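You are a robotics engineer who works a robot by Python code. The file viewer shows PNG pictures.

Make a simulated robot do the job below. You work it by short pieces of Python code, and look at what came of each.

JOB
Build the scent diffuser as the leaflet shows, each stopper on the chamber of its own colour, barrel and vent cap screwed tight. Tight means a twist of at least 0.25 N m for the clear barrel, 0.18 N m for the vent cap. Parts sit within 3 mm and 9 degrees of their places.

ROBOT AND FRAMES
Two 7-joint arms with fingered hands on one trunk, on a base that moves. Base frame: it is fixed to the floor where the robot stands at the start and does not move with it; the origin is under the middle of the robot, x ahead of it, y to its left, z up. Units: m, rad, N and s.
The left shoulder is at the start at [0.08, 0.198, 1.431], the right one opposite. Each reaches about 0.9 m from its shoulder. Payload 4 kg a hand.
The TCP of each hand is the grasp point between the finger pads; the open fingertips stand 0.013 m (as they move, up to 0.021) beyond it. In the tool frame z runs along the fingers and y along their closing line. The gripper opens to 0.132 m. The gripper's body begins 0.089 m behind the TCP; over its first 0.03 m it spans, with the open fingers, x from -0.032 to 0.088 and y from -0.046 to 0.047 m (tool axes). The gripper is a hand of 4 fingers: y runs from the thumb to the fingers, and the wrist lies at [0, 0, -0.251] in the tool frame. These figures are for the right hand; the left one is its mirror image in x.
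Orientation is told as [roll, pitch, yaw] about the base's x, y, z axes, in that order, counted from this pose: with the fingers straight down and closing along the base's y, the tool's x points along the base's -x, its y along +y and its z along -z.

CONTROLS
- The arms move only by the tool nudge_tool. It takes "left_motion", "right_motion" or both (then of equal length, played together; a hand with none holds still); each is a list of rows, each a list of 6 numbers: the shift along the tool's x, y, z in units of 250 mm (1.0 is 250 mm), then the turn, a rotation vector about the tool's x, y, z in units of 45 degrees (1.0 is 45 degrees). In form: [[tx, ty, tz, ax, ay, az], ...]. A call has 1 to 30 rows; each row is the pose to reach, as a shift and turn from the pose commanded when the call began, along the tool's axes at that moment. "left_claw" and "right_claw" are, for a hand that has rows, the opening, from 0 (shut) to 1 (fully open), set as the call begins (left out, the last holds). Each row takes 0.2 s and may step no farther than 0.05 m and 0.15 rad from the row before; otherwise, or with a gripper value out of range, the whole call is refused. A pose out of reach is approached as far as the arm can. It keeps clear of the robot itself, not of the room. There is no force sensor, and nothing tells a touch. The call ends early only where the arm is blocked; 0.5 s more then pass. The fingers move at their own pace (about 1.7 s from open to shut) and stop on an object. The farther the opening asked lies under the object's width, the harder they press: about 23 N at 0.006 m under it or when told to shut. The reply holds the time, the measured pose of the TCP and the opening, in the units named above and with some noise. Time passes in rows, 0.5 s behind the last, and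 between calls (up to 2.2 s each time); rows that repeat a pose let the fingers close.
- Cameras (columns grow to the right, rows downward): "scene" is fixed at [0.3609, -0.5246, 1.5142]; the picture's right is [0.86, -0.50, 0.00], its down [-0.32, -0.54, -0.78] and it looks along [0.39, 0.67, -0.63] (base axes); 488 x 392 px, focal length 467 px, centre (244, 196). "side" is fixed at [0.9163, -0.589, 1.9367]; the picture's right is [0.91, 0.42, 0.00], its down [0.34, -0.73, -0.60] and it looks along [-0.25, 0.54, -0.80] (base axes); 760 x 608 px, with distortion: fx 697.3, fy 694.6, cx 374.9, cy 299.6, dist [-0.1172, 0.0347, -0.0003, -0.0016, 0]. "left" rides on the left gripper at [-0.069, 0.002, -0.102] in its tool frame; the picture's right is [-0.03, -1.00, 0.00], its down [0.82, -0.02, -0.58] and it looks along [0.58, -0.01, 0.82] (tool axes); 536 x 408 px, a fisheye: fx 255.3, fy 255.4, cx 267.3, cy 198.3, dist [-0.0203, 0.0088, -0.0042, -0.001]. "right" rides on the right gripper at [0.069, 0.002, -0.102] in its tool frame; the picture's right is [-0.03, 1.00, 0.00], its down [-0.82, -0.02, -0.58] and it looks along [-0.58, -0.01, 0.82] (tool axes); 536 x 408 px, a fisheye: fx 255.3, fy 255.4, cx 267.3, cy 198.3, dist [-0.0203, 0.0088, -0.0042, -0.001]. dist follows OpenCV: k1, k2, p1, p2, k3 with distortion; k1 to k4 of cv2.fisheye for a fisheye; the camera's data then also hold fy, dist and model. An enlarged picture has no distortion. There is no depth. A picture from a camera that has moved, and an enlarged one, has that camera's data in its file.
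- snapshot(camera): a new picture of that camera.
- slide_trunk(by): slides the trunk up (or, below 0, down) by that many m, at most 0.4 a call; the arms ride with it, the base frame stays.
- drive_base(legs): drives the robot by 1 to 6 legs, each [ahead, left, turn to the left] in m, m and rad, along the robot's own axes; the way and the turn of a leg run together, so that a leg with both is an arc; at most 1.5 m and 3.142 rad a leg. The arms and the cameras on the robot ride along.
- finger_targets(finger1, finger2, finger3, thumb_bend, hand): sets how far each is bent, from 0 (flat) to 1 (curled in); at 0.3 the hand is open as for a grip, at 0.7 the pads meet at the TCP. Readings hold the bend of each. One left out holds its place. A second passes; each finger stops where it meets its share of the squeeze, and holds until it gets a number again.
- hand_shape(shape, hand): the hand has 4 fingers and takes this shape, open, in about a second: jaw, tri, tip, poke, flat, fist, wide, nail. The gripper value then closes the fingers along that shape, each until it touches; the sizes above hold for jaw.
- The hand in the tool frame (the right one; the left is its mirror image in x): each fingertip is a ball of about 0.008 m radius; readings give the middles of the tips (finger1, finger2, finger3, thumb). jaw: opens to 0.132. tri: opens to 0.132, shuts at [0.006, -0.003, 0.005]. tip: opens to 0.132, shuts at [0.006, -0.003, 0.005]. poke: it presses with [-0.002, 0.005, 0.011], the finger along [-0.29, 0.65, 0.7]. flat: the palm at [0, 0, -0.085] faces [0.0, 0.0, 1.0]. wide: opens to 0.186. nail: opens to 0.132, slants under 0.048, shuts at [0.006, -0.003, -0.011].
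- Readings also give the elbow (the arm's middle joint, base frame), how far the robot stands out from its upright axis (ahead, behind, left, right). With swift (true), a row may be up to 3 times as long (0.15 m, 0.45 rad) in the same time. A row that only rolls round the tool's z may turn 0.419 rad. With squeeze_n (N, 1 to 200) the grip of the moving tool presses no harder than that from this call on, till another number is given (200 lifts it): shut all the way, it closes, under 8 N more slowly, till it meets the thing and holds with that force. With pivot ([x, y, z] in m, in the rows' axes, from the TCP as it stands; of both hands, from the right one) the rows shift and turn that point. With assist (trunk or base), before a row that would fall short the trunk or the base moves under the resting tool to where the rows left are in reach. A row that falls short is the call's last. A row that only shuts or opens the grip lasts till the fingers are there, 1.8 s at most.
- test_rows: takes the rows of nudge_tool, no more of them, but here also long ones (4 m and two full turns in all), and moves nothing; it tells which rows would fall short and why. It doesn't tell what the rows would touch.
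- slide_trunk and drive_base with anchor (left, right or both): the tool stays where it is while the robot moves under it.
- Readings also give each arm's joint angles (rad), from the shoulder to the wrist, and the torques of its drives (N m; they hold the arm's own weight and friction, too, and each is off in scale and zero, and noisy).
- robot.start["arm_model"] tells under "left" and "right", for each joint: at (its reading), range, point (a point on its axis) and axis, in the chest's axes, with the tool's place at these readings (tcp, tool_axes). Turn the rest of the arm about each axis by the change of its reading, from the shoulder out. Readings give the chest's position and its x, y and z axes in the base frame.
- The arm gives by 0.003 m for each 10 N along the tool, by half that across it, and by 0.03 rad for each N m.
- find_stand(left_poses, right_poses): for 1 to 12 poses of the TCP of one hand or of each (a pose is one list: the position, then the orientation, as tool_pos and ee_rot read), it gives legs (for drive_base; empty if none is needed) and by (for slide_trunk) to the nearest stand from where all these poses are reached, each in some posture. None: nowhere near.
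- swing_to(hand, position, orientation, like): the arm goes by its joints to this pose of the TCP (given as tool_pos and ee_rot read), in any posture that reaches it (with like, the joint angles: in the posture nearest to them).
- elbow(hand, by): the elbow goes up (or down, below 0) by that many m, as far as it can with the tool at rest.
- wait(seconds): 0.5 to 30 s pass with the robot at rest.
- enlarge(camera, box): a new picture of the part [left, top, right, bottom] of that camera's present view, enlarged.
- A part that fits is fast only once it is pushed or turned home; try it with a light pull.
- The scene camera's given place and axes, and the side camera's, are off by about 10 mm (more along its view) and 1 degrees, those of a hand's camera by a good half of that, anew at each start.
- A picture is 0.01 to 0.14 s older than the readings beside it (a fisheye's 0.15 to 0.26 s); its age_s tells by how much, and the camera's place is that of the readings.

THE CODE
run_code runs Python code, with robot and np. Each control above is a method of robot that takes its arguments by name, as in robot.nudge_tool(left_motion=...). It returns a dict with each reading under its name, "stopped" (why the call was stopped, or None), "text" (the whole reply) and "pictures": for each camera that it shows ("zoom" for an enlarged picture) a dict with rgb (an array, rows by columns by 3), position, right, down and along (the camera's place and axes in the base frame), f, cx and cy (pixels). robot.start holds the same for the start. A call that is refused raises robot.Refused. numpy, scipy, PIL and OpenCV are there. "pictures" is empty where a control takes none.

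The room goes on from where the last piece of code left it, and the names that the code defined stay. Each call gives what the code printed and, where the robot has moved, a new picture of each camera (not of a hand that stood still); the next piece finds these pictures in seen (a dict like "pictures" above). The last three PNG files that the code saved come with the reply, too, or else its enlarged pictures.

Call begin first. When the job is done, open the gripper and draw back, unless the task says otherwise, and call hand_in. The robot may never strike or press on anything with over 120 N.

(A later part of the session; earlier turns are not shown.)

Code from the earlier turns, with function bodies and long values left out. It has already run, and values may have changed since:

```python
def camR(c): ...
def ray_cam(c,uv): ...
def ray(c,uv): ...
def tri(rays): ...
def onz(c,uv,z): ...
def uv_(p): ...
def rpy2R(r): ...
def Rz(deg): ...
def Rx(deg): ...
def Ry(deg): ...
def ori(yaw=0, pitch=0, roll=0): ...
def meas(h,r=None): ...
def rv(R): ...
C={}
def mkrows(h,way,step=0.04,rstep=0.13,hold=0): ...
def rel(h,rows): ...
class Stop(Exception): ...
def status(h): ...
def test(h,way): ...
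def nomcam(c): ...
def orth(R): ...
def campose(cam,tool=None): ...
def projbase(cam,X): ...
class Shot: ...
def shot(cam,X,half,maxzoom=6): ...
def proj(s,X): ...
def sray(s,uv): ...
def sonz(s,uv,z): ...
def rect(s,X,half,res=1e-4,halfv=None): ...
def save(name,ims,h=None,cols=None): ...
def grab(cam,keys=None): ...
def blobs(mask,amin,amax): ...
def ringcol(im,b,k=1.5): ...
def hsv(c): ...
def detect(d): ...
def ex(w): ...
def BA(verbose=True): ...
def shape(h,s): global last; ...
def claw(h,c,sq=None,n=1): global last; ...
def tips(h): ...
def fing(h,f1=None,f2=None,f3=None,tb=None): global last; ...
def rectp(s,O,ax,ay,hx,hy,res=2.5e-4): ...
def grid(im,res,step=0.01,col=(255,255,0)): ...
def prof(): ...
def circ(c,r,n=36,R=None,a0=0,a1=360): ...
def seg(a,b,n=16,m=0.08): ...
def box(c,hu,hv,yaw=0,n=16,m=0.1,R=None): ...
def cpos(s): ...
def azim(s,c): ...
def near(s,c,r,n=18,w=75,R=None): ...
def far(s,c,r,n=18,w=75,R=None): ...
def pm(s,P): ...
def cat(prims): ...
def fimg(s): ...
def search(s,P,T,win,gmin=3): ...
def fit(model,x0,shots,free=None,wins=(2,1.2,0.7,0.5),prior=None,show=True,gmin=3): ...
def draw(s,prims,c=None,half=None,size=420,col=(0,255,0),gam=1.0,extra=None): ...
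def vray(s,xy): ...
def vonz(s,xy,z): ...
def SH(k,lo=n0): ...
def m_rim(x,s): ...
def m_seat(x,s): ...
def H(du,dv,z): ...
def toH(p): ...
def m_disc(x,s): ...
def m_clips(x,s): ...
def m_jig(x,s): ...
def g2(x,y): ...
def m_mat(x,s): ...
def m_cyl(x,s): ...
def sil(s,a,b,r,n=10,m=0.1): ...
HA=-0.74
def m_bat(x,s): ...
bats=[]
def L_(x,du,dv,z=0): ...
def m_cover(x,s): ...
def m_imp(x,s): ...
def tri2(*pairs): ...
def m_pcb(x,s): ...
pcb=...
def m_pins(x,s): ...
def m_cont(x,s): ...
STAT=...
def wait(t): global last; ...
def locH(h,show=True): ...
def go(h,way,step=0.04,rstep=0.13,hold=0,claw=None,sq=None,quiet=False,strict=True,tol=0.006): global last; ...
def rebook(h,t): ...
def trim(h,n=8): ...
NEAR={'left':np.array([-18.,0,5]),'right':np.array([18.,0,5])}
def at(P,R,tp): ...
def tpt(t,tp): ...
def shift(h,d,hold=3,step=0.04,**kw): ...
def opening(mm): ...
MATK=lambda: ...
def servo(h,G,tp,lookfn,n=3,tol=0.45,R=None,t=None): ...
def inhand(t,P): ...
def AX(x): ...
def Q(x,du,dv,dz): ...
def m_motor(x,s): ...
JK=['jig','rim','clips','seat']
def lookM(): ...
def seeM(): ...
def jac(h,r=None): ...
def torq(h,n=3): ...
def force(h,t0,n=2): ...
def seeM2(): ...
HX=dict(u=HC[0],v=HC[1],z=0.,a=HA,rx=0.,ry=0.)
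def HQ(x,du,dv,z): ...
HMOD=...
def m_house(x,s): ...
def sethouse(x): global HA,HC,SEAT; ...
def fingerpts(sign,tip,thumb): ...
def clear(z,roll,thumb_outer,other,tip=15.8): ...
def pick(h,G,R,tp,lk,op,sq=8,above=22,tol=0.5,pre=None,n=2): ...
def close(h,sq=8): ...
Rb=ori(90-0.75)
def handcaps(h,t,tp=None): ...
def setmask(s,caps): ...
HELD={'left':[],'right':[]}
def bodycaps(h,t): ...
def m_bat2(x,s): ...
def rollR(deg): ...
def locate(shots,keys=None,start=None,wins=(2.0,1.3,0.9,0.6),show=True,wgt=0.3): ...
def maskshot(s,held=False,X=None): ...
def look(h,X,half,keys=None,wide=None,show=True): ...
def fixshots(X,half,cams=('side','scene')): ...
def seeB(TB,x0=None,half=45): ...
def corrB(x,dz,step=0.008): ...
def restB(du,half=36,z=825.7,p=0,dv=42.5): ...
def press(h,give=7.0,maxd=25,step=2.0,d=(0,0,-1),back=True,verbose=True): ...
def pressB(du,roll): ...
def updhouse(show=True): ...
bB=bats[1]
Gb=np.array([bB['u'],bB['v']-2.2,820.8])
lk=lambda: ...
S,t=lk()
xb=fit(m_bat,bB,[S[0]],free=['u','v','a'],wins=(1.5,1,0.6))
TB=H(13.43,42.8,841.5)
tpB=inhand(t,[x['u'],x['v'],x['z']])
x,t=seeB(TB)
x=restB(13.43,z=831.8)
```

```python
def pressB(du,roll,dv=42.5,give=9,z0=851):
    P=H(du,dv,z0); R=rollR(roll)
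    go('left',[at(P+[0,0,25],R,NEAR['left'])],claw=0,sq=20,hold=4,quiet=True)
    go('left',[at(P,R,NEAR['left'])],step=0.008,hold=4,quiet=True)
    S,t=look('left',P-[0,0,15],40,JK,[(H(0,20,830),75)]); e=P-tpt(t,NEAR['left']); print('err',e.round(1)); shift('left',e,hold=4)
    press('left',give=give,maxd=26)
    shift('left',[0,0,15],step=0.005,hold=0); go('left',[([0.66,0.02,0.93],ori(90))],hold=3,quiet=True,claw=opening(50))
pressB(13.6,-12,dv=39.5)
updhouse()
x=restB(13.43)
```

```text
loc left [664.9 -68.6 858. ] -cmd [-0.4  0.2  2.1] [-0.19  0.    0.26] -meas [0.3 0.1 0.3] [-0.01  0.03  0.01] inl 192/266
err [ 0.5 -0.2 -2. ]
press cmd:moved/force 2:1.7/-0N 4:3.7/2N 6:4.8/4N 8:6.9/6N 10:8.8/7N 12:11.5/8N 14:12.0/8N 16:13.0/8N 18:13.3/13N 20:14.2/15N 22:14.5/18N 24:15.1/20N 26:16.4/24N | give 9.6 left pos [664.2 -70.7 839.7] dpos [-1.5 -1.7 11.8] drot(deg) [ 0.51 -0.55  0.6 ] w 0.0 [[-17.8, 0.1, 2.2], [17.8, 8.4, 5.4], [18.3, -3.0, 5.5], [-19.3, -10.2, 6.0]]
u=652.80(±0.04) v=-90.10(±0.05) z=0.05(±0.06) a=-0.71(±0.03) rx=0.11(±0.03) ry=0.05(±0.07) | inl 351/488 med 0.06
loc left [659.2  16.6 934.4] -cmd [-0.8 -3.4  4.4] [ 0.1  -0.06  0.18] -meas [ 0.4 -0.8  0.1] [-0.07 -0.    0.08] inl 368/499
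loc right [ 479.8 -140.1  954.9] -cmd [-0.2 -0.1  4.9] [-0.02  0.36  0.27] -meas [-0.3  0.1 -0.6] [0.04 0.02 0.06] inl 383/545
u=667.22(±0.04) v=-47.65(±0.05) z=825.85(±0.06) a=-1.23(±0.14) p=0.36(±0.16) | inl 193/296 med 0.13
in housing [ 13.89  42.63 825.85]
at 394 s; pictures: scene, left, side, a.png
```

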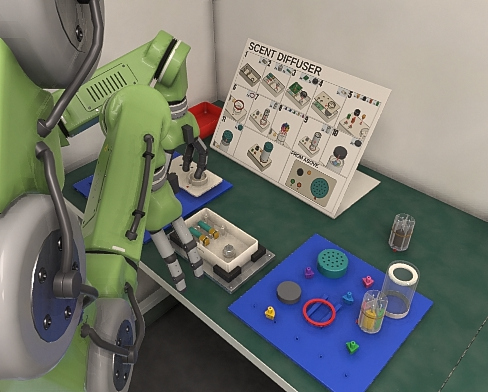

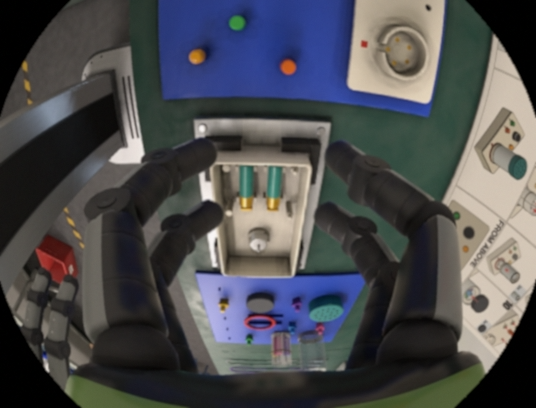

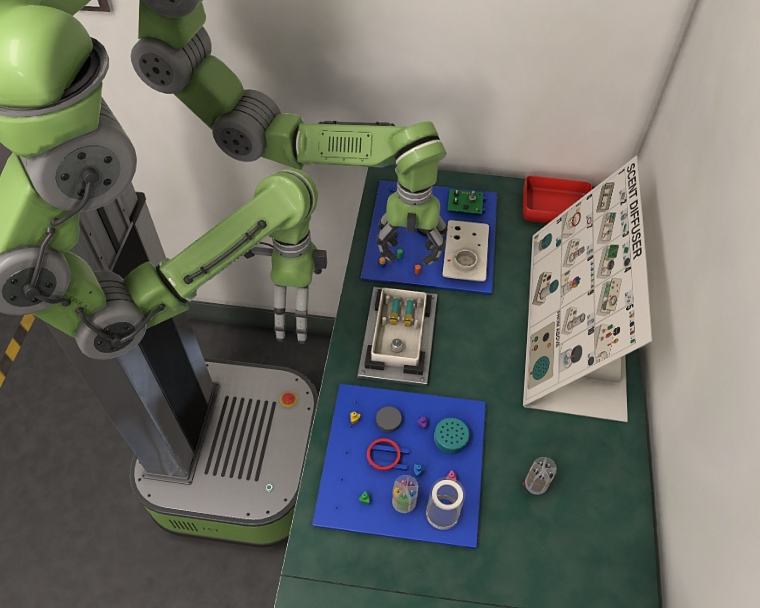

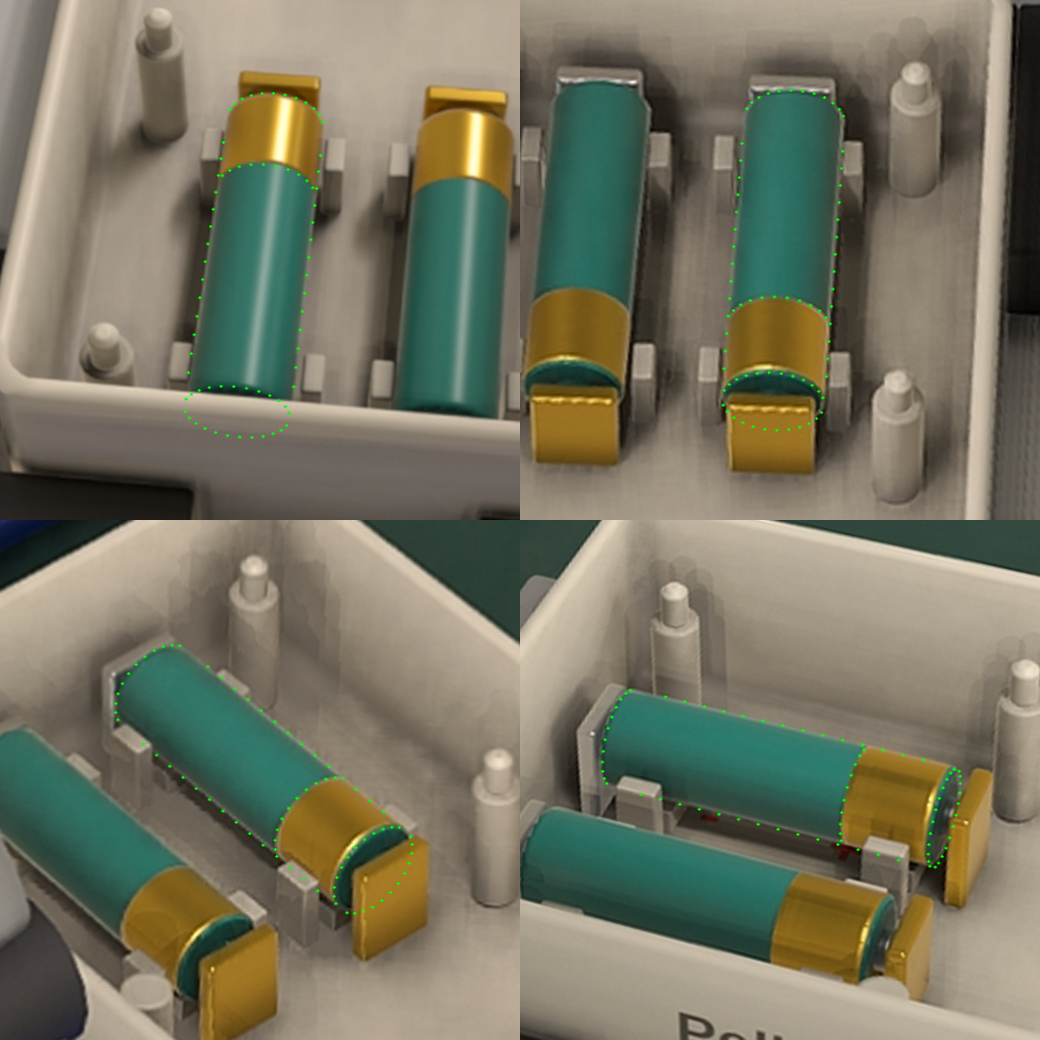

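```python
pressB(-13.5,12,give=9.5,z0=845)
Gp=L_(pcb,pcb['pu'],pcb['pv'],20.5); Rp=ori(270-0.73); print(Gp)
go('left',[([0.68,0.16,0.95],ori(180)),([0.72,0.24,0.95],Rp)],quiet=True)
print(test('left',[at(Gp+[0,0,70],Rp,NEAR['left']),at(Gp,Rp,NEAR['left'])])[:300])
updhouse(); x=restB(-13.43) if False else None
F=fixshots(H(0,42,826),35)
for du in(-13.43,13.43):
    c=H(du,42.5,825.7); x=fit(m_bat2,dict(u=c[0],v=c[1],z=c[2],a=HA,p=0),F,wins=(1.4,1,0.6,0.4)); print(toH([x['u'],x['v'],x['z']]))
save('a.png',[draw(s,[],H(0,42,826),42,400) for s in F])
```

```text
loc left [642.1 -65.9 850. ] -cmd [ 1.4 -0.5  0.1] [ 0.32 -0.06  0.08] -meas [0.9 0.3 0.1] [ 0.04 -0.03  0.02] inl 193/286
err [-1.4  0.5 -0.2]
press cmd:moved/force 2:0.7/-0N 4:3.8/1N 6:4.5/1N 8:6.7/5N 10:7.2/5N 12:7.1/8N 14:7.6/15N 16:7.9/19N 18:8.8/22N 20:9.0/24N | give 11.0 left pos [641.8 -66.2 840.4] dpos [ 2.6 -1.2 10.7] drot(deg) [ 0.91 -0.49  0.18] w 0.0 [[-18.2, 7.7, 4.7], [18.1, 4.4, 6.2], [17.9, -6.1, 6.5], [-18.5, -4.8, 3.8]]
[776.2303 279.687  839.6337]
every row is in reach
left fingertips at the last pose, as now bent (base frame): [[0.685, 0.51, 0.839], [0.674, 0.544, 0.841], [0.612, 0.525, 0.84], [0.623, 0.489, 0.84]]
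u=652.45(±0.04) v=-90.11(±0.06) z=0.00(±0.07) a=-0.69(±0.04) rx=0.11(±0.03) ry=0.04(±0.07) | inl 352/488 med 0.05
u=639.83(±0.08) v=-47.04(±0.14) z=825.43(±0.17) a=-2.04(±0.20) p=0.39(±0.23) | inl 93/148 med 0.14
[-13.1313  42.9182 825.4322]
u=666.82(±0.07) v=-47.31(±0.15) z=825.39(±0.17) a=-0.73(±0.22) p=0.36(±0.23) | inl 95/148 med 0.14
[ 13.857   42.976  825.3862]
at 420 s; pictures: scene, left, side, a.png
```

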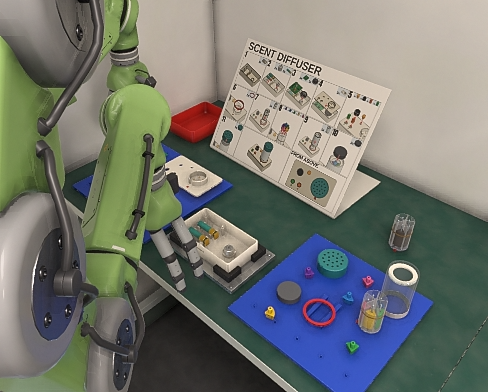

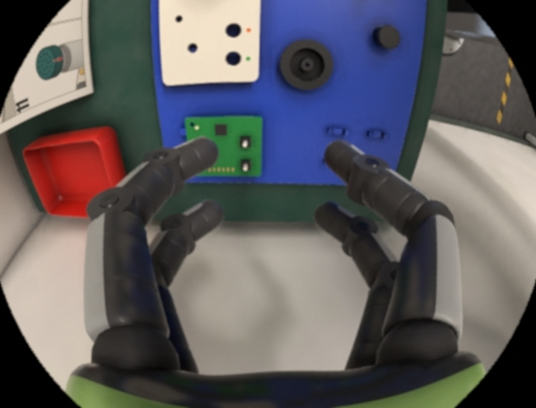

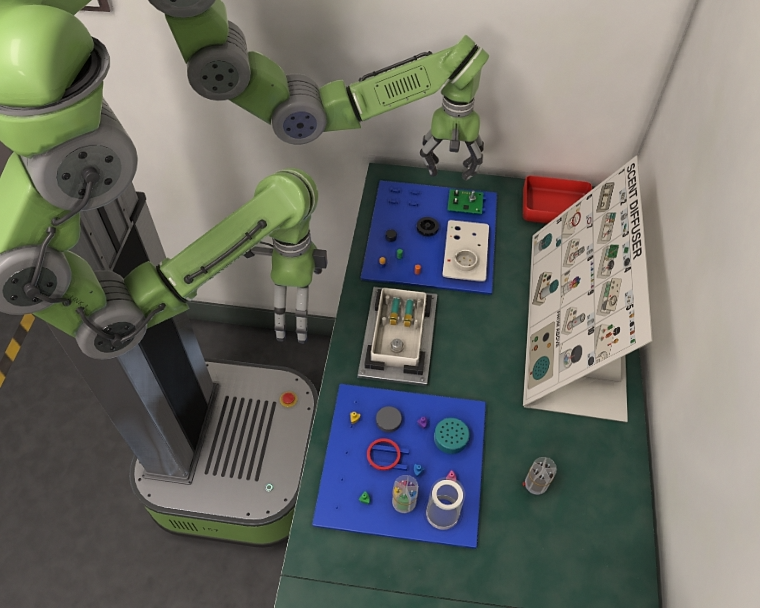

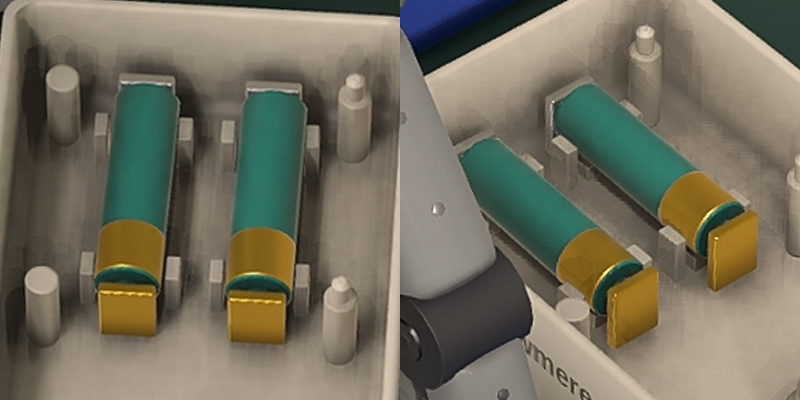

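```python
Gp=L_(pcb,pcb['pu'],pcb['pv'],20.0)
lk=lambda:look('left',L_(pcb,0,-5,0),50,MATK(),[(Gp+[-30,-90,-15],90)],show=False)
t=pick('left',Gp,Rp,NEAR['left'],lk,18,above=18)
close('left',sq=12)
S,t=lk(); print(tpt(t,NEAR['left'])-Gp)
def m_pcb2(x,s):
    R=AX(x); P=box(Q(x,0,0,0),37.96,33.01,n=14,R=R)+[circ(Q(x,30.93,k*25.9,0),2.28,10,R) for k in(-1,1)]
    P+=box(Q(x,2.3,-18.5,1.6),5.9,5.9,n=4,R=R,m=0.2) if x.get('chip') else []
    return P
x0=dict(u=pcb['u'],v=pcb['v'],z=pcb['z'],a=pcb['a'],rx=0,ry=0)
F=fixshots(L_(pcb,0,0,0),45,['side']); xp=fit(m_pcb2,x0,[S[0]]+F,wins=(1.5,1,0.6))
save('a.png',[draw(s,m_pcb2(xp,s),Q(xp,0,0,5),52,480) for s in [S[0]]+F])
```

```text
above err [0.48 0.68 0.63] rot [0.2  0.19 0.23]
 err [ 1.19 -0.2   0.42]
 err [-0.16  0.34 -0.73]
 err [-0.41  0.31 -0.55]
closed 0.0 [[-18.3, 9.3, 5.4], [18.1, 6.0, 4.0], [17.9, -5.5, 3.9], [-18.4, -7.9, 4.2]]
[ 0.9527  1.5183 -0.0009]
u=762.04(±0.11) v=273.99(±0.10) z=818.49(±0.14) a=-0.59(±0.20) rx=-0.43(±0.18) ry=-1.30(±0.30) | inl 67/152 med 0.05
at 429 s; pictures: scene, left, side, a.png
```

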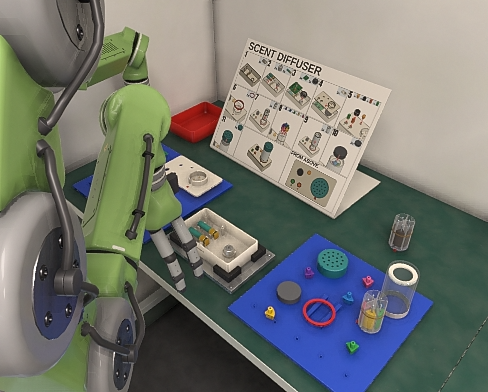

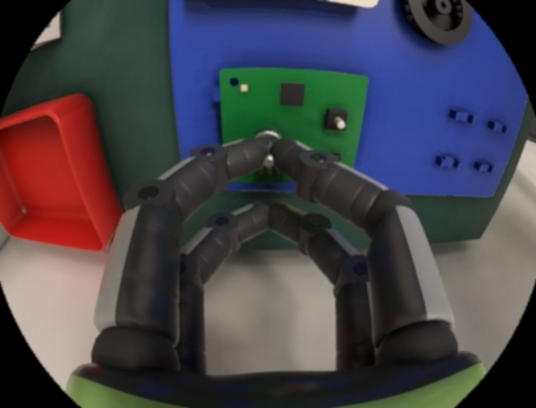

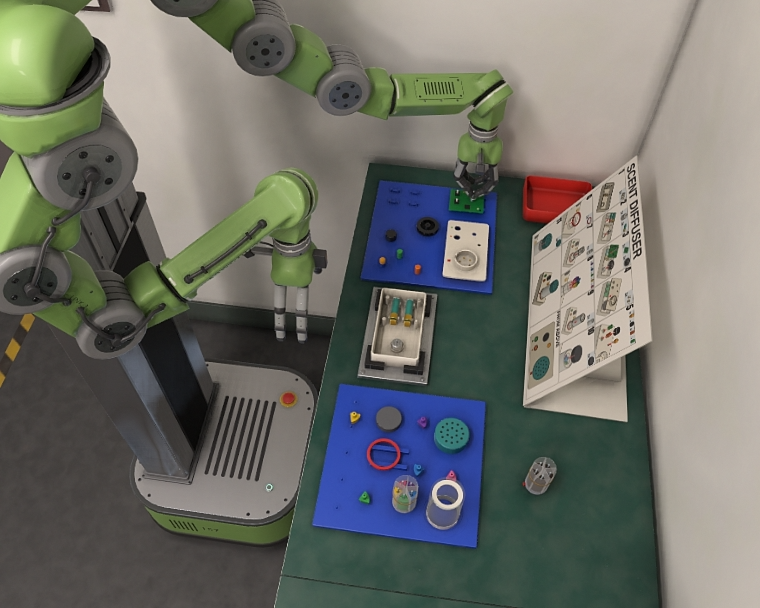

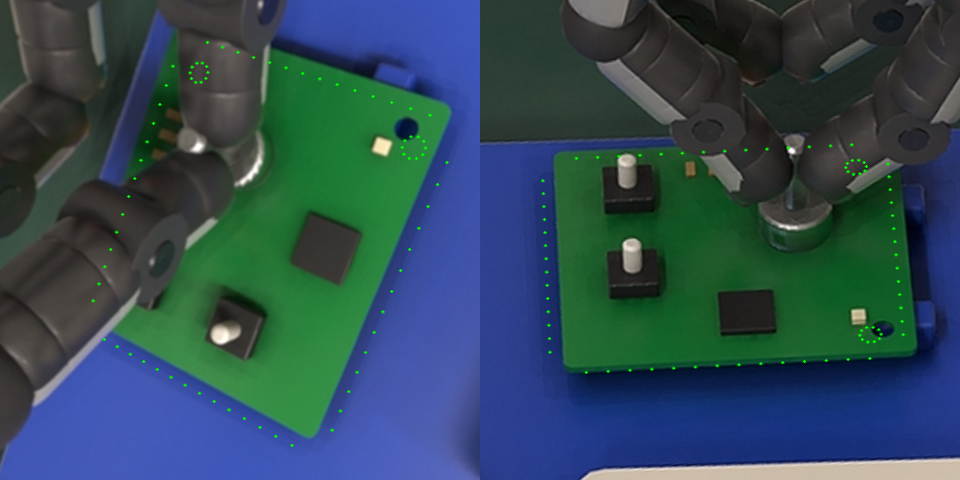

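```python
del STAT['pcb0']
S,t=look('left',L_(pcb,0,-5,0),50,MATK(),[(Gp+[-30,-90,-15],90)])
F=fixshots(L_(pcb,0,0,0),45,['side'])
xp=fit(m_pcb2,dict(x0,u=x0['u']+2.5,v=x0['v']+1),[S[0]]+F,wins=(2.5,1.5,1,0.6))
print('shaft in hand',inhand(t,Q(xp,13.96,6.08,20)))
s=shot('left',Q(xp,13.96,6.08,20)/1000,0.02); s.tool=t
save('a.png',[draw(s_,m_pcb2(xp,s_),Q(xp,0,0,5),52,480) for s_ in [S[0]]+F]+[draw(s,[],Q(xp,13.96,6.08,20),20,480,gam=0.6)])
```

```text
loc left [777.4 299.4 844.1] -cmd [-0.6  0.9 -0.4] [0.22 0.09 0.16] -meas [ 0.5 -0.3  0. ] [-0.01 -0.02  0.04] inl 17/19
u=764.80(±0.07) v=277.15(±0.07) z=816.62(±0.12) a=-0.16(±0.15) rx=1.88(±0.20) ry=-1.00(±0.35) | inl 80/152 med 0.10
shaft in hand [-16.8565   1.2061   6.9849]
at 429 s; pictures: a.png
```

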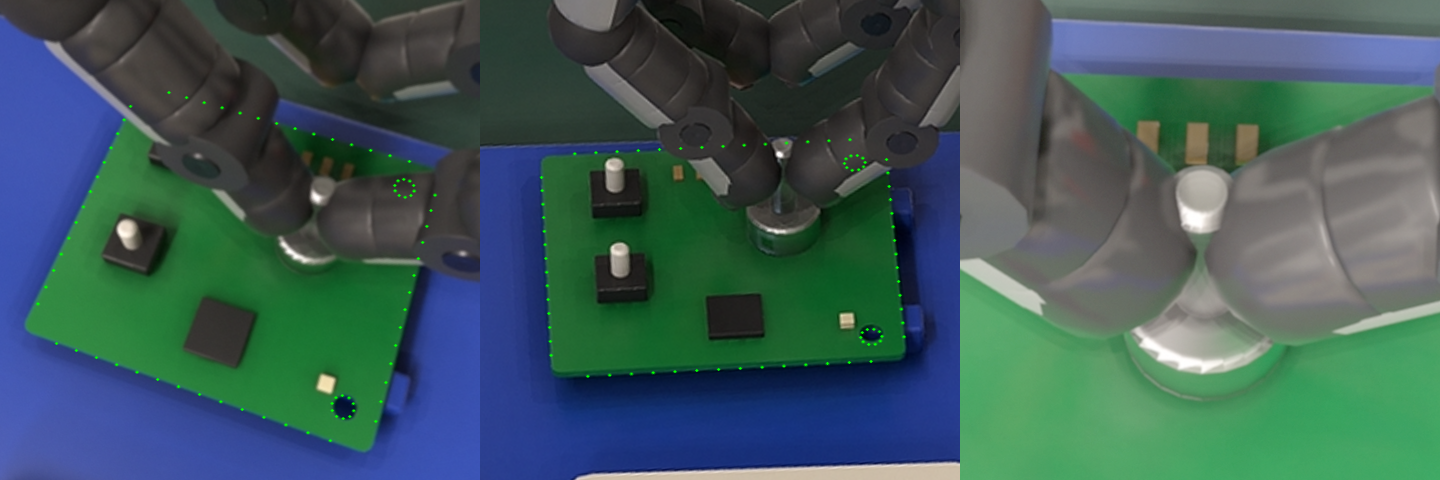

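```python
tpP=np.array([-18+1-6.08,1-13.96,25.0])
HELD['left']=[(tpP+[a,-26,0],tpP+[a,26,0],15) for a in(-22,0,22)]
shift('left',[0,0,16],step=0.004,hold=0); shift('left',[0,0,60])
TP=H(0.07,38.97,836.8)
go('left',[at([700,100,900],Rp,tpP),at(TP+[0,0,28],Rp,tpP)],hold=5)
HMOD.pop('clips'); STAT.pop('clips'); JK=['jig','rim','seat']
def m_pins2(s): return sum([sil(s,H(31,dv,835.5),H(31,dv,838.5),1.96,3)+[circ(H(31,dv,835),3.46,14)] for dv in (13.08,64.86)],[])
def seeP(x0=None,wins=(2.5,1.6,1,0.6,0.4)):
    S,t=look('left',tpt(C['left'],tpP),52,JK,[(H(0,-20,830),85)]); P=tpt(t,tpP); F=fixshots(P,48)
    F.append(look('right',P,55,JK,[(H(0,0,830),100)])[0][0])
    x=fit(m_pcb2,dict(x0 or dict(a=HA,rx=0,ry=0),u=P[0],v=P[1],z=P[2]),[S[0]]+F,wins=wins); c=Q(x,0,0,0)
    print('pcb-target',(c-TP).round(2),'holes-pins',[(Q(x,30.93,k*25.9,0)-H(31,38.97+k*25.89,836.8)).round(2).tolist() for k in(-1,1)],'inhand',inhand(t,c).round(2))
    save('a.png',[draw(s,m_pcb2(x,s),c,56,520,extra=m_pins2(s)) for s in [S[0]]+F],cols=2); return x,t
xp,t=seeP()
```

```text
left pos [664.8 -27.2 889.8] dpos [-1.4  1.1  0. ] drot(deg) [0.23 0.17 0.12] w 0.0
loc left [664.5 -27.5 890.6] -cmd [-1.7  0.8  0.8] [0.17 0.24 0.16] -meas [-0.3 -0.3  0.8] [-0.06  0.07  0.04] inl 103/228
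loc right [ 479.3 -140.   954. ] -cmd [-0.7  0.   4. ] [0.03 0.28 0.23] -meas [-0.   0.1  0.6] [ 0.08 -0.06  0.03] inl 136/242
a=-0.05(±0.09) rx=1.26(±0.15) ry=-2.78(±0.09) u=653.19(±0.04) v=-48.94(±0.05) z=864.28(±0.07) | inl 151/304 med 0.09
pcb-target [ 0.2   2.2  27.48] holes-pins [[0.46, 2.51, 28.41], [-0.12, 2.52, 29.55]] inhand [-21.68 -10.98  26.29]
at 435 s; pictures: scene, left, side, a.png
```

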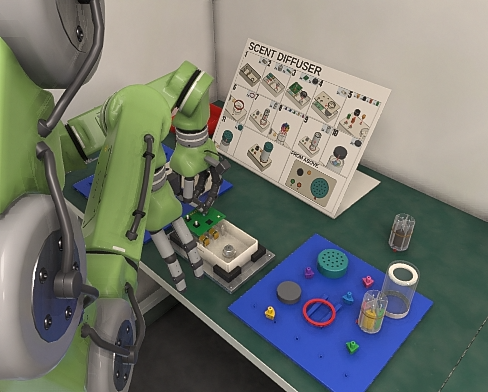

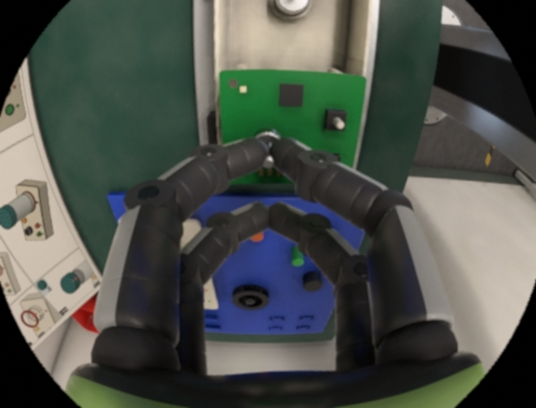

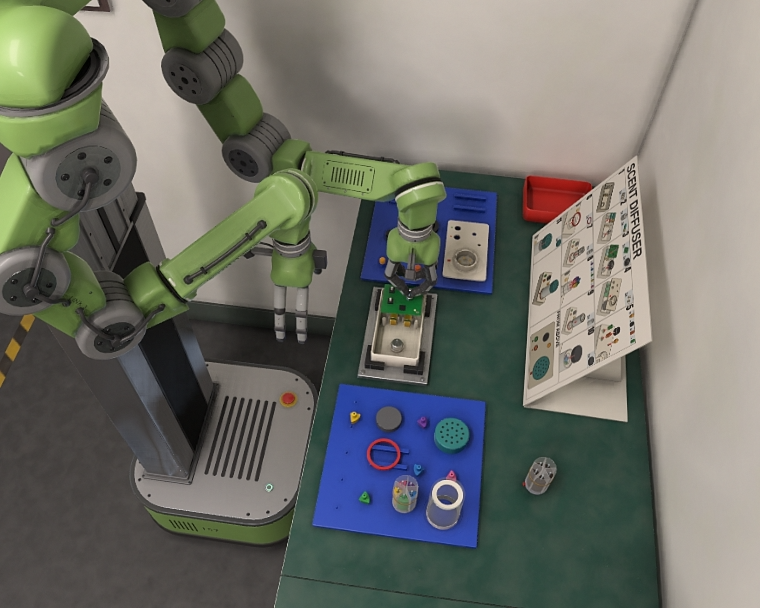

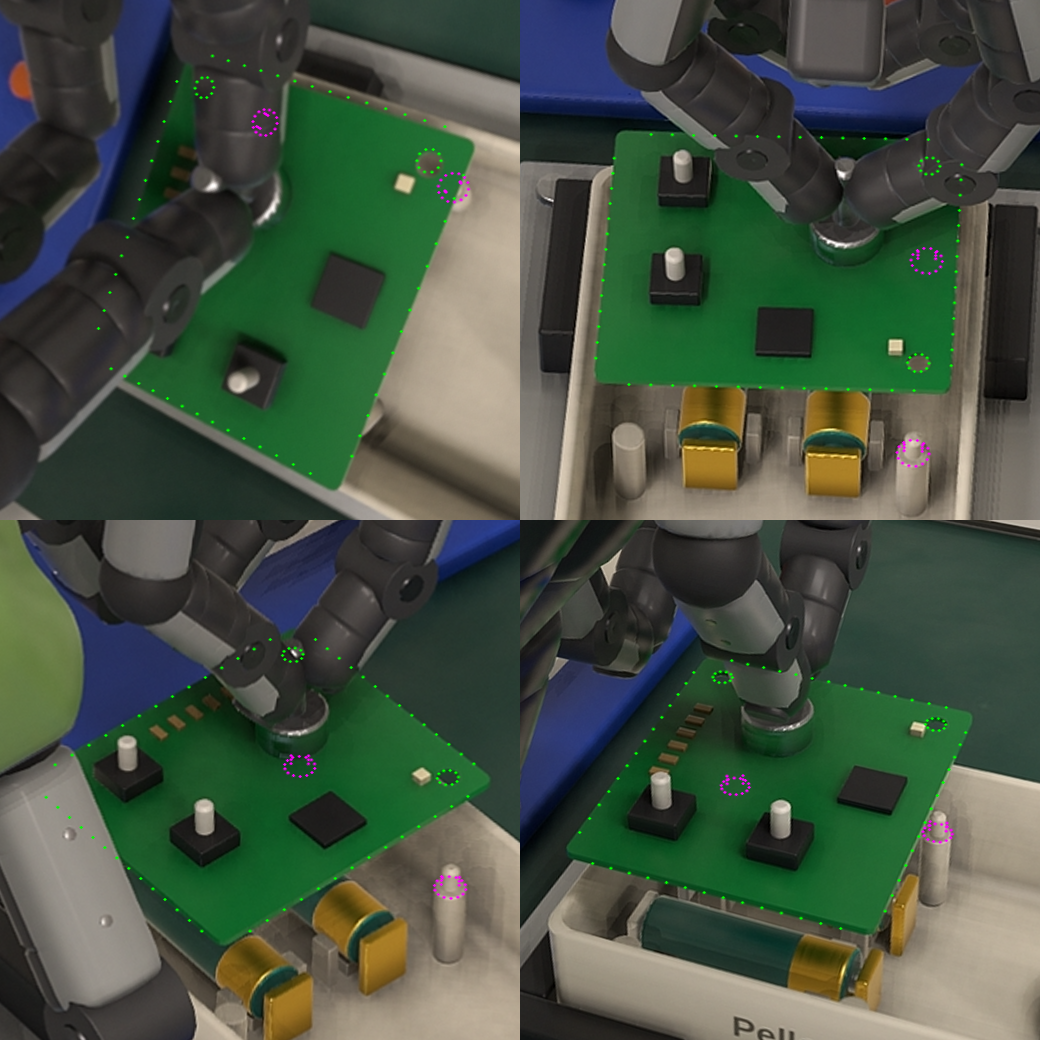

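```python
def corr(h,x,tp,T,yaw=None,step=0.006,hold=5,tilt=True):
    """move so that the part (pose x, origin at tp in the hand) comes level to T"""
    Rpart=AX(x); Rwant=Rz(x.get('a',0) if yaw is None else yaw)
    dR=Rwant@Rpart.T if tilt else Rz((yaw-x['a']) if yaw is not None else 0)
    c=np.array([x['u'],x['v'],x['z']])
    go(h,[at(tpt(C[h],tp)+np.array(T)-c,dR@C[h][1],tp)],step=step,hold=hold,quiet=True)
tpP=inhand(t,Q(xp,0,0,0)); HELD['left']=[(tpP+[a,-26,0],tpP+[a,26,0],15) for a in(-22,0,22)]
corr('left',xp,tpP,TP+[0,0,17],HA); xp,t=seeP()
corr('left',xp,tpP,TP+[0,0,8],HA,step=0.003); xp,t=seeP()
```

```text
loc left [666.5 -29.1 877.9] -cmd [-1.   0.9 -0.4] [ 0.09 -0.14  0.4 ] -meas [-0.6 -0.1  0.2] [ 0.    0.1  -0.02] inl 138/229
loc right [ 479.4 -140.   954.1] -cmd [-0.6  0.   4.1] [0.03 0.31 0.24] -meas [-0.1  0.1  0.6] [ 0.08 -0.04  0.03] inl 140/234
a=-0.51(±0.10) rx=-0.24(±0.11) ry=-0.37(±0.09) u=653.84(±0.05) v=-51.15(±0.04) z=852.17(±0.06) | inl 142/304 med 0.09
pcb-target [ 0.85 -0.01 15.37] holes-pins [[0.93, 0.08, 15.68], [0.77, 0.1, 15.46]] inhand [-21.68 -11.08  26.74]
loc left [666.2 -29.5 871.1] -cmd [-0.7  0.7  0.2] [ 0.14 -0.17  0.07] -meas [ 0.3 -0.7 -0.2] [-0.05  0.06  0.  ] inl 132/238
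loc right [ 479.4 -140.   954.1] -cmd [-0.6  0.   4.1] [0.   0.27 0.24] -meas [0.2 0.1 0.6] [ 0.06 -0.07  0.03] inl 128/235
a=-0.82(±0.09) rx=-0.16(±0.09) ry=1.31(±0.09) u=652.96(±0.04) v=-51.75(±0.05) z=846.26(±0.07) | inl 163/304 med 0.08
pcb-target [-0.03 -0.6   9.46] holes-pins [[-0.1, -0.69, 8.84], [0.02, -0.67, 8.68]] inhand [-22.2  -11.34  25.79]
at 438 s; pictures: scene, left, side, a.png
```

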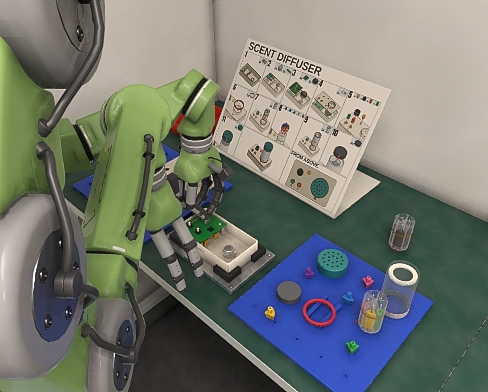

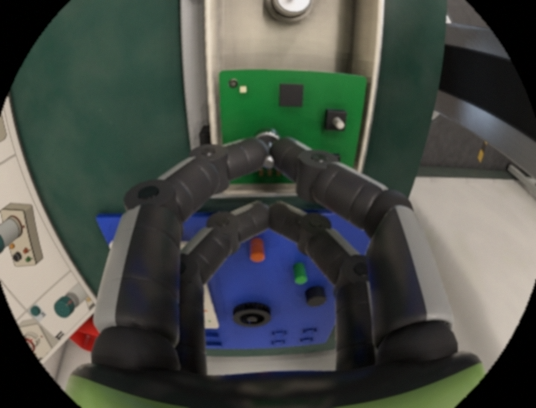

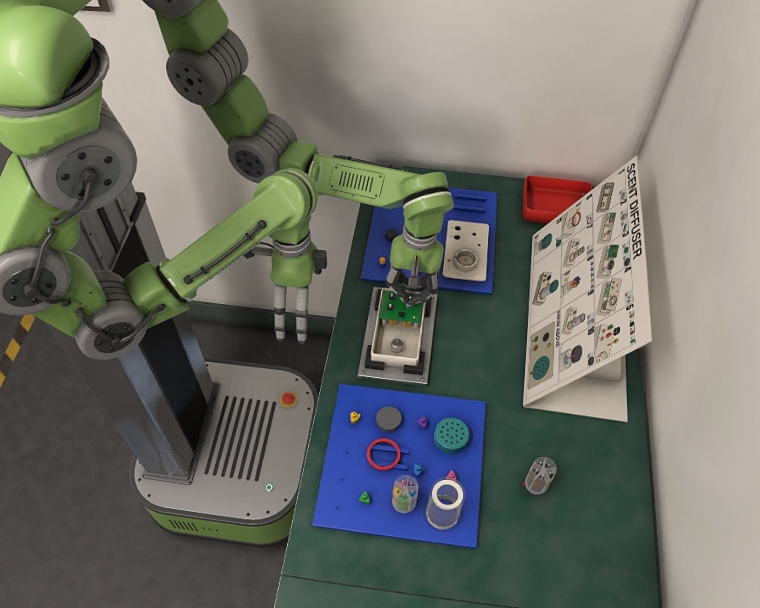

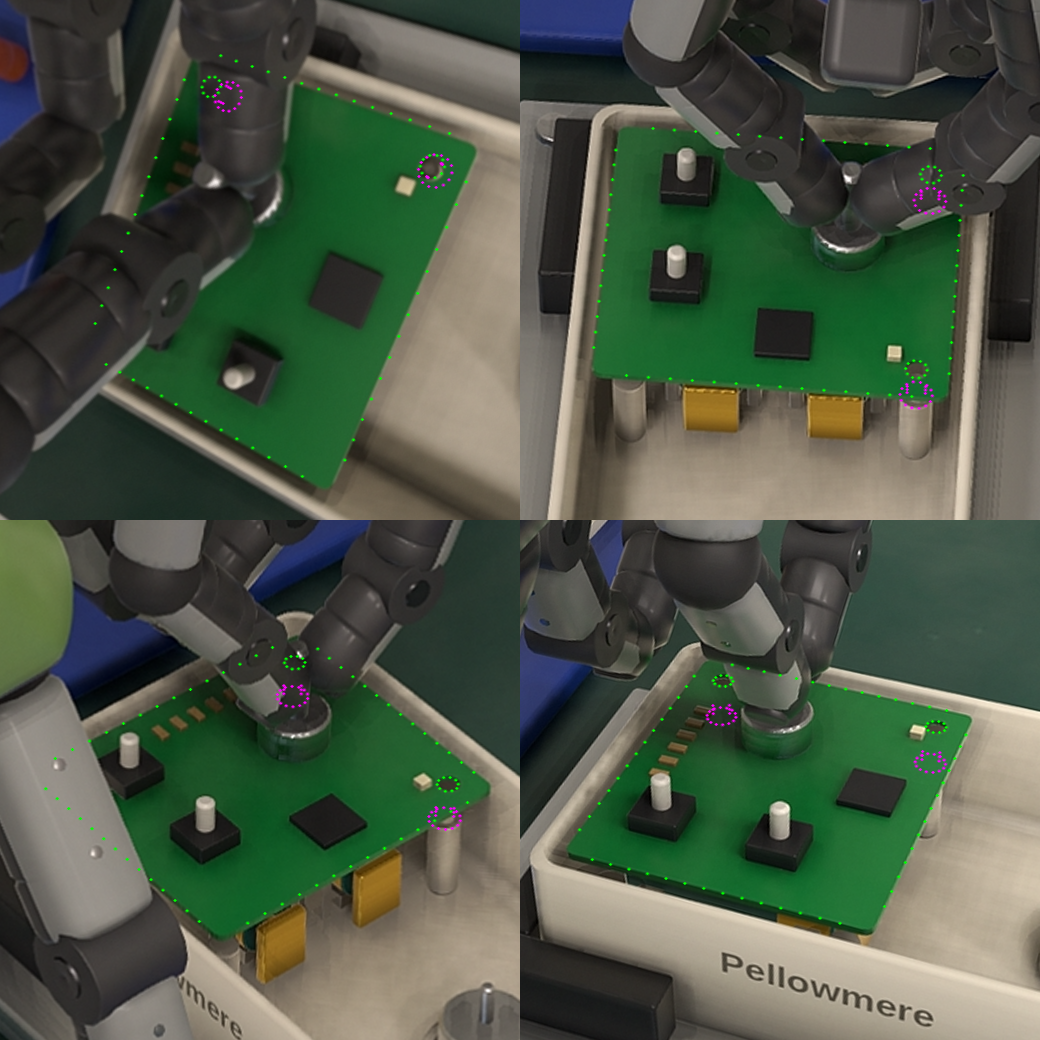

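```python
def m_pcb2(x,s):
    R=AX(x); P=[]; cp=R.T@(cpos(s)-Q(x,0,0,0))
    top=box(Q(x,0,0,0),37.96,33.01,n=14,R=R); bot=box(Q(x,0,0,-1.7),37.96,33.01,n=14,R=R)
    vis=[cp[1]<-33,cp[0]>38,cp[1]>33,cp[0]<-38]
    P=[b if v else a for a,b,v in zip(top,bot,vis)]
    return P+[circ(Q(x,30.93,k*25.9,0),2.28,10,R) for k in(-1,1)]
shift('left',[0,0.5,-1.5],step=0.001,hold=5); xp,t=seeP(wins=(1.5,1,0.6,0.4))
e=TP-Q(xp,0,0,0)
shift('left',[e[0],e[1],-0.5],step=0.001,hold=3); shift('left',[0,0,-4.5],step=0.001,hold=4); xp,t=seeP(wins=(1.5,1,0.6,0.4))
```

```text
loc left [665.7 -29.9 869.6] -cmd [-1.2 -0.3  0.2] [ 0.19 -0.16  0.03] -meas [-0.2 -0.   0.2] [-0.    0.06 -0.04] inl 125/264
loc right [ 479.2 -140.   954.1] -cmd [-0.8  0.   4.1] [0.02 0.28 0.25] -meas [-0.   0.1  0.6] [ 0.08 -0.07  0.04] inl 169/252
a=-0.84(±0.11) rx=-0.34(±0.10) ry=1.44(±0.10) u=652.31(±0.05) v=-51.60(±0.05) z=844.11(±0.07) | inl 155/304 med 0.11
pcb-target [-0.67 -0.45  7.31] holes-pins [[-0.75, -0.55, 6.7], [-0.62, -0.53, 6.37]] inhand [-21.6  -11.48  26.44]
loc left [666.9 -31.3 864.3] -cmd [-0.7 -2.1 -0.1] [ 0.32 -0.05  0.16] -meas [-0.5  0.  -0.1] [0.01 0.06 0.09] inl 159/255
loc right [ 479.4 -139.8  954.2] -cmd [-0.6  0.2  4.2] [-0.05  0.24  0.27] -meas [0.3 0.3 0.7] [ 0.01 -0.1   0.07] inl 217/298
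a=-0.56(±0.14) rx=0.65(±0.17) ry=0.70(±0.22) u=653.08(±0.07) v=-52.05(±0.06) z=839.48(±0.10) | inl 122/304 med 0.13
pcb-target [ 0.09 -0.9   2.68] holes-pins [[0.15, -0.84, 2.0], [0.03, -0.82, 2.59]] inhand [-20.73 -11.93  25.82]
at 443 s; pictures: scene, left, side, a.png
```

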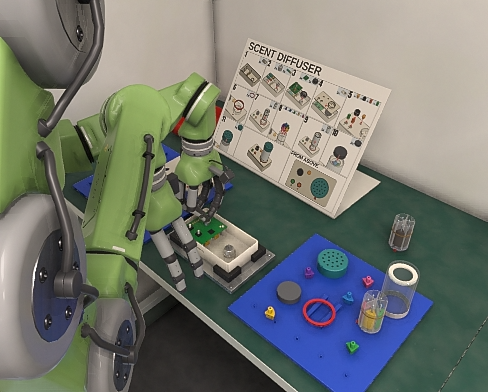

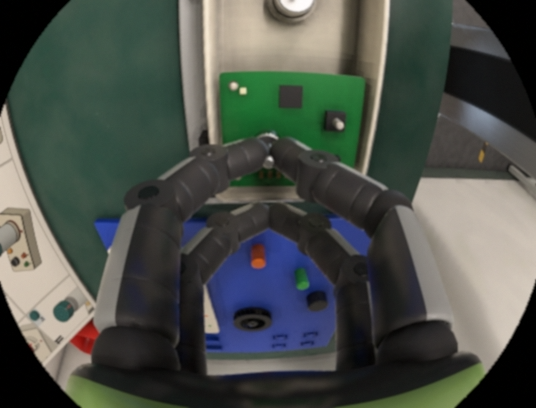

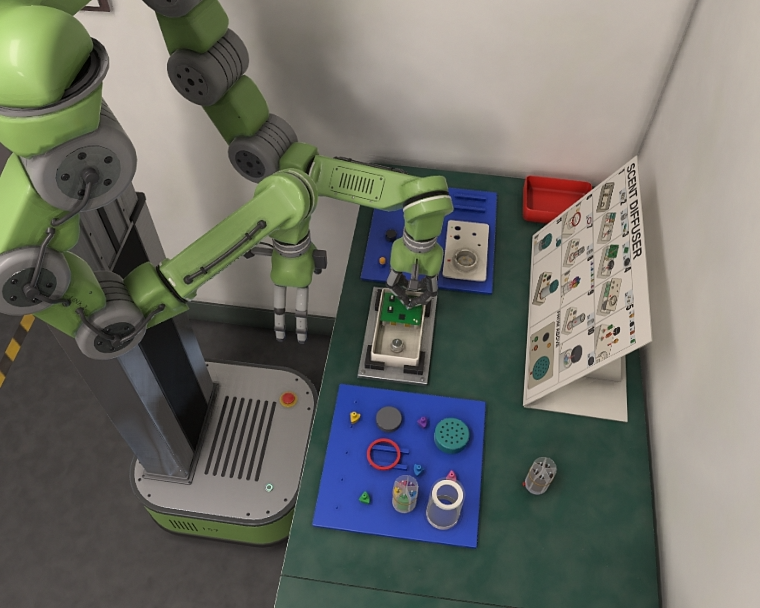

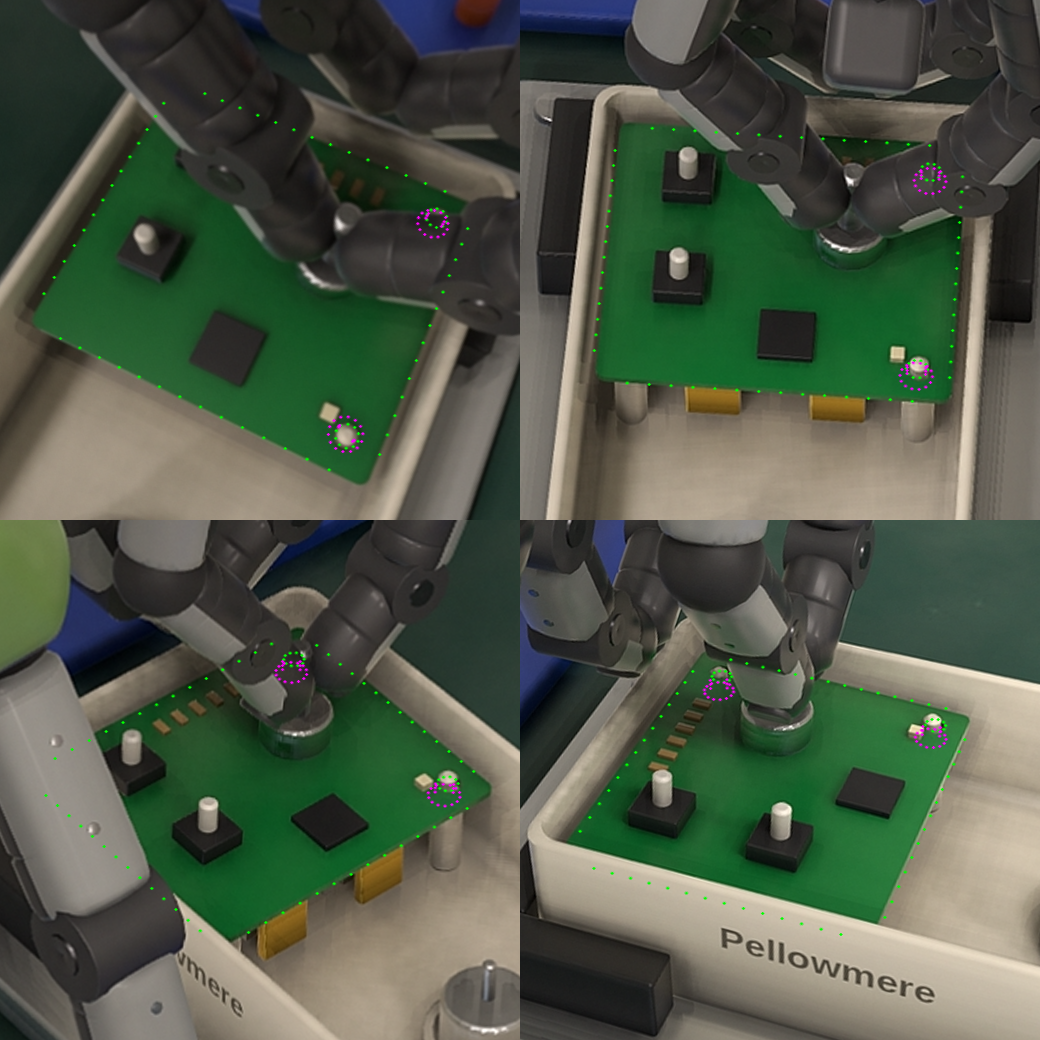

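```python
claw('left',0,sq=23); shift('left',[0,0.6,0],hold=2)
g=press('left',give=9,maxd=16,step=1.5,back=False)
xp,t=seeP(wins=(1.5,1,0.6,0.4))
```

```text
press cmd:moved/force 2:1.2/0N 3:2.8/3N 4:4.2/2N 6:4.5/2N 8:5.9/5N 9:6.1/8N 10:6.2/11N 12:6.4/15N 14:6.4/17N 15:7.3/19N 16:7.4/23N | give 9.1 left pos [668.6 -31.7 857.5] dpos [ 1.  -3.1  9.6] drot(deg) [ 0.36 -0.51  0.25] w 0.0 [[-17.4, 4.2, 2.7], [18.5, 3.8, 2.8], [18.2, -5.0, 3.9], [-18.6, -1.9, 2.5]]
loc left [667.4 -31.4 858.3] -cmd [-0.2 -2.8 10.4] [ 0.33 -0.49  0.18] -meas [-1.2  0.3  0.8] [-0.02  0.02 -0.07] inl 123/214
loc right [ 476.9 -140.8  954.7] -cmd [-3.1 -0.8  4.7] [0.09 0.1  0.26] -meas [-0.4  0.1  0. ] [ 0.03 -0.01  0.11] inl 174/273
a=-0.63(±0.20) rx=0.41(±0.24) ry=-1.69(±0.25) u=654.97(±0.08) v=-52.18(±0.12) z=831.96(±0.17) | inl 100/304 med 0.08
pcb-target [ 1.98 -1.03 -4.84] holes-pins [[2.0, -1.01, -4.12], [1.94, -1.0, -3.73]] inhand [-20.72 -10.7   27.15]
at 455 s; pictures: scene, left, side, a.png
```

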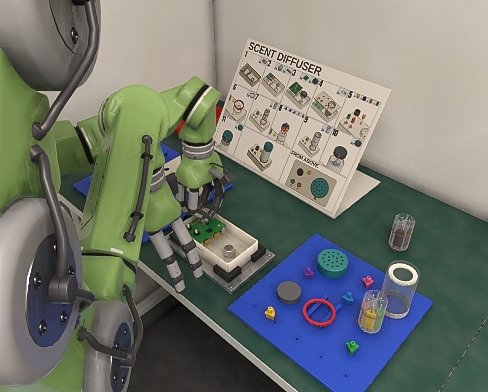

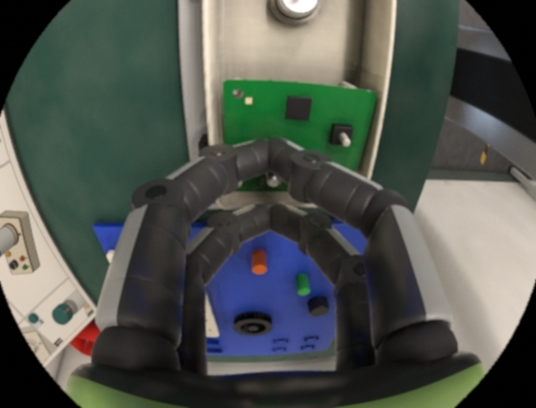

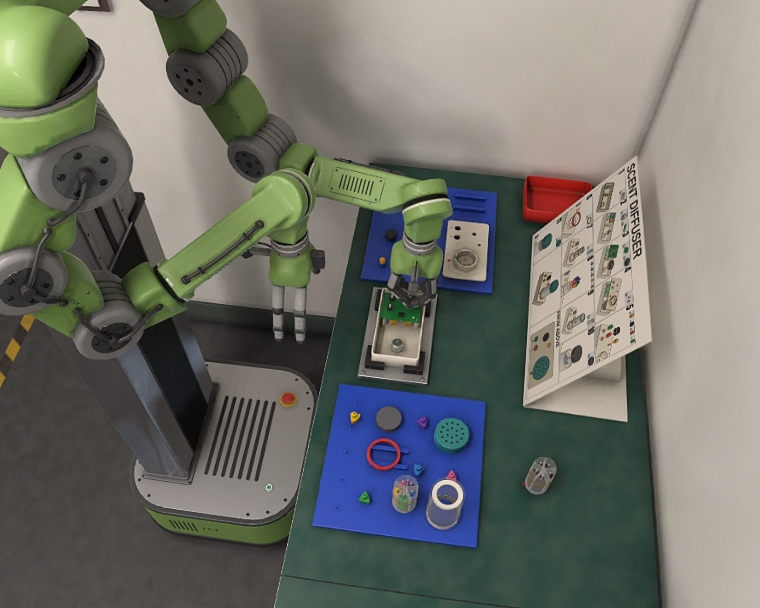

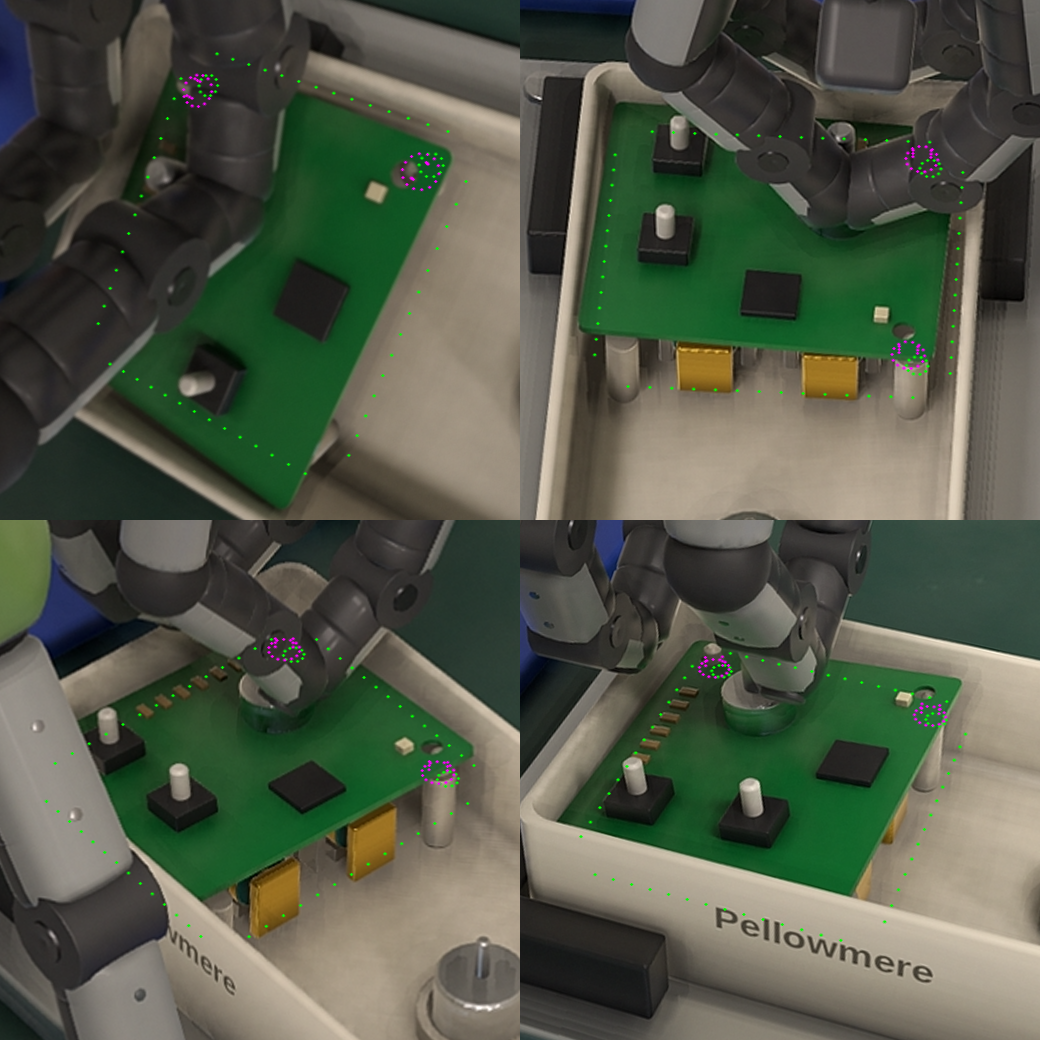

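```python
shift('left',[0,0,9],step=0.002,hold=1,tol=0.03); claw('left',opening(14),sq=8); wait(0.5)
HELD['left']=[]
shift('left',[0,0,30],step=0.005,hold=3,claw=opening(40))
def restP(x0=None,wins=(2.5,1.6,1,0.6,0.4)):
    updhouse(False); global TP; TP=H(0.07,38.97,836.8)
    S,t=look('left',TP,52,JK,[(H(0,-20,830),85)]); F=fixshots(TP,48); F.append(look('right',TP,55,JK,[(H(0,0,830),100)])[0][0])
    x=fit(m_pcb2,x0 or dict(a=HA,rx=0,ry=0,u=TP[0],v=TP[1],z=TP[2]),[S[0]]+F,wins=wins); c=Q(x,0,0,0)
    print('pcb-target',(c-TP).round(2),'holes-pins',[(Q(x,30.93,k*25.9,0)-H(31,38.97+k*25.89,836.8)).round(2).tolist() for k in(-1,1)])
    save('a.png',[draw(s,m_pcb2(x,s),c,56,520) for s in [S[0]]+F],cols=2); return x,t
xp,t=restP()
```

```text
loc left [666.4 -30.3 886.9] -cmd [-1.1 -1.7  0. ] [ 0.26 -0.16  0.11] -meas [-0.1  0.7  0.1] [ 0.07 -0.05  0.04] inl 233/353
loc right [ 479.3 -140.   955. ] -cmd [-0.7  0.   5. ] [-0.08  0.29  0.27] -meas [ 0.7  0.2 -0.3] [0.03 0.01 0.01] inl 219/355
a=-1.42(±0.09) rx=-0.34(±0.09) ry=-0.15(±0.16) u=653.82(±0.04) v=-50.01(±0.06) z=836.51(±0.09) | inl 205/304 med 0.08
pcb-target [ 0.17  0.95 -0.29] holes-pins [[-0.17, 0.55, -0.05], [0.48, 0.56, -0.36]]
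at 460 s; pictures: scene, left, side, a.png
```

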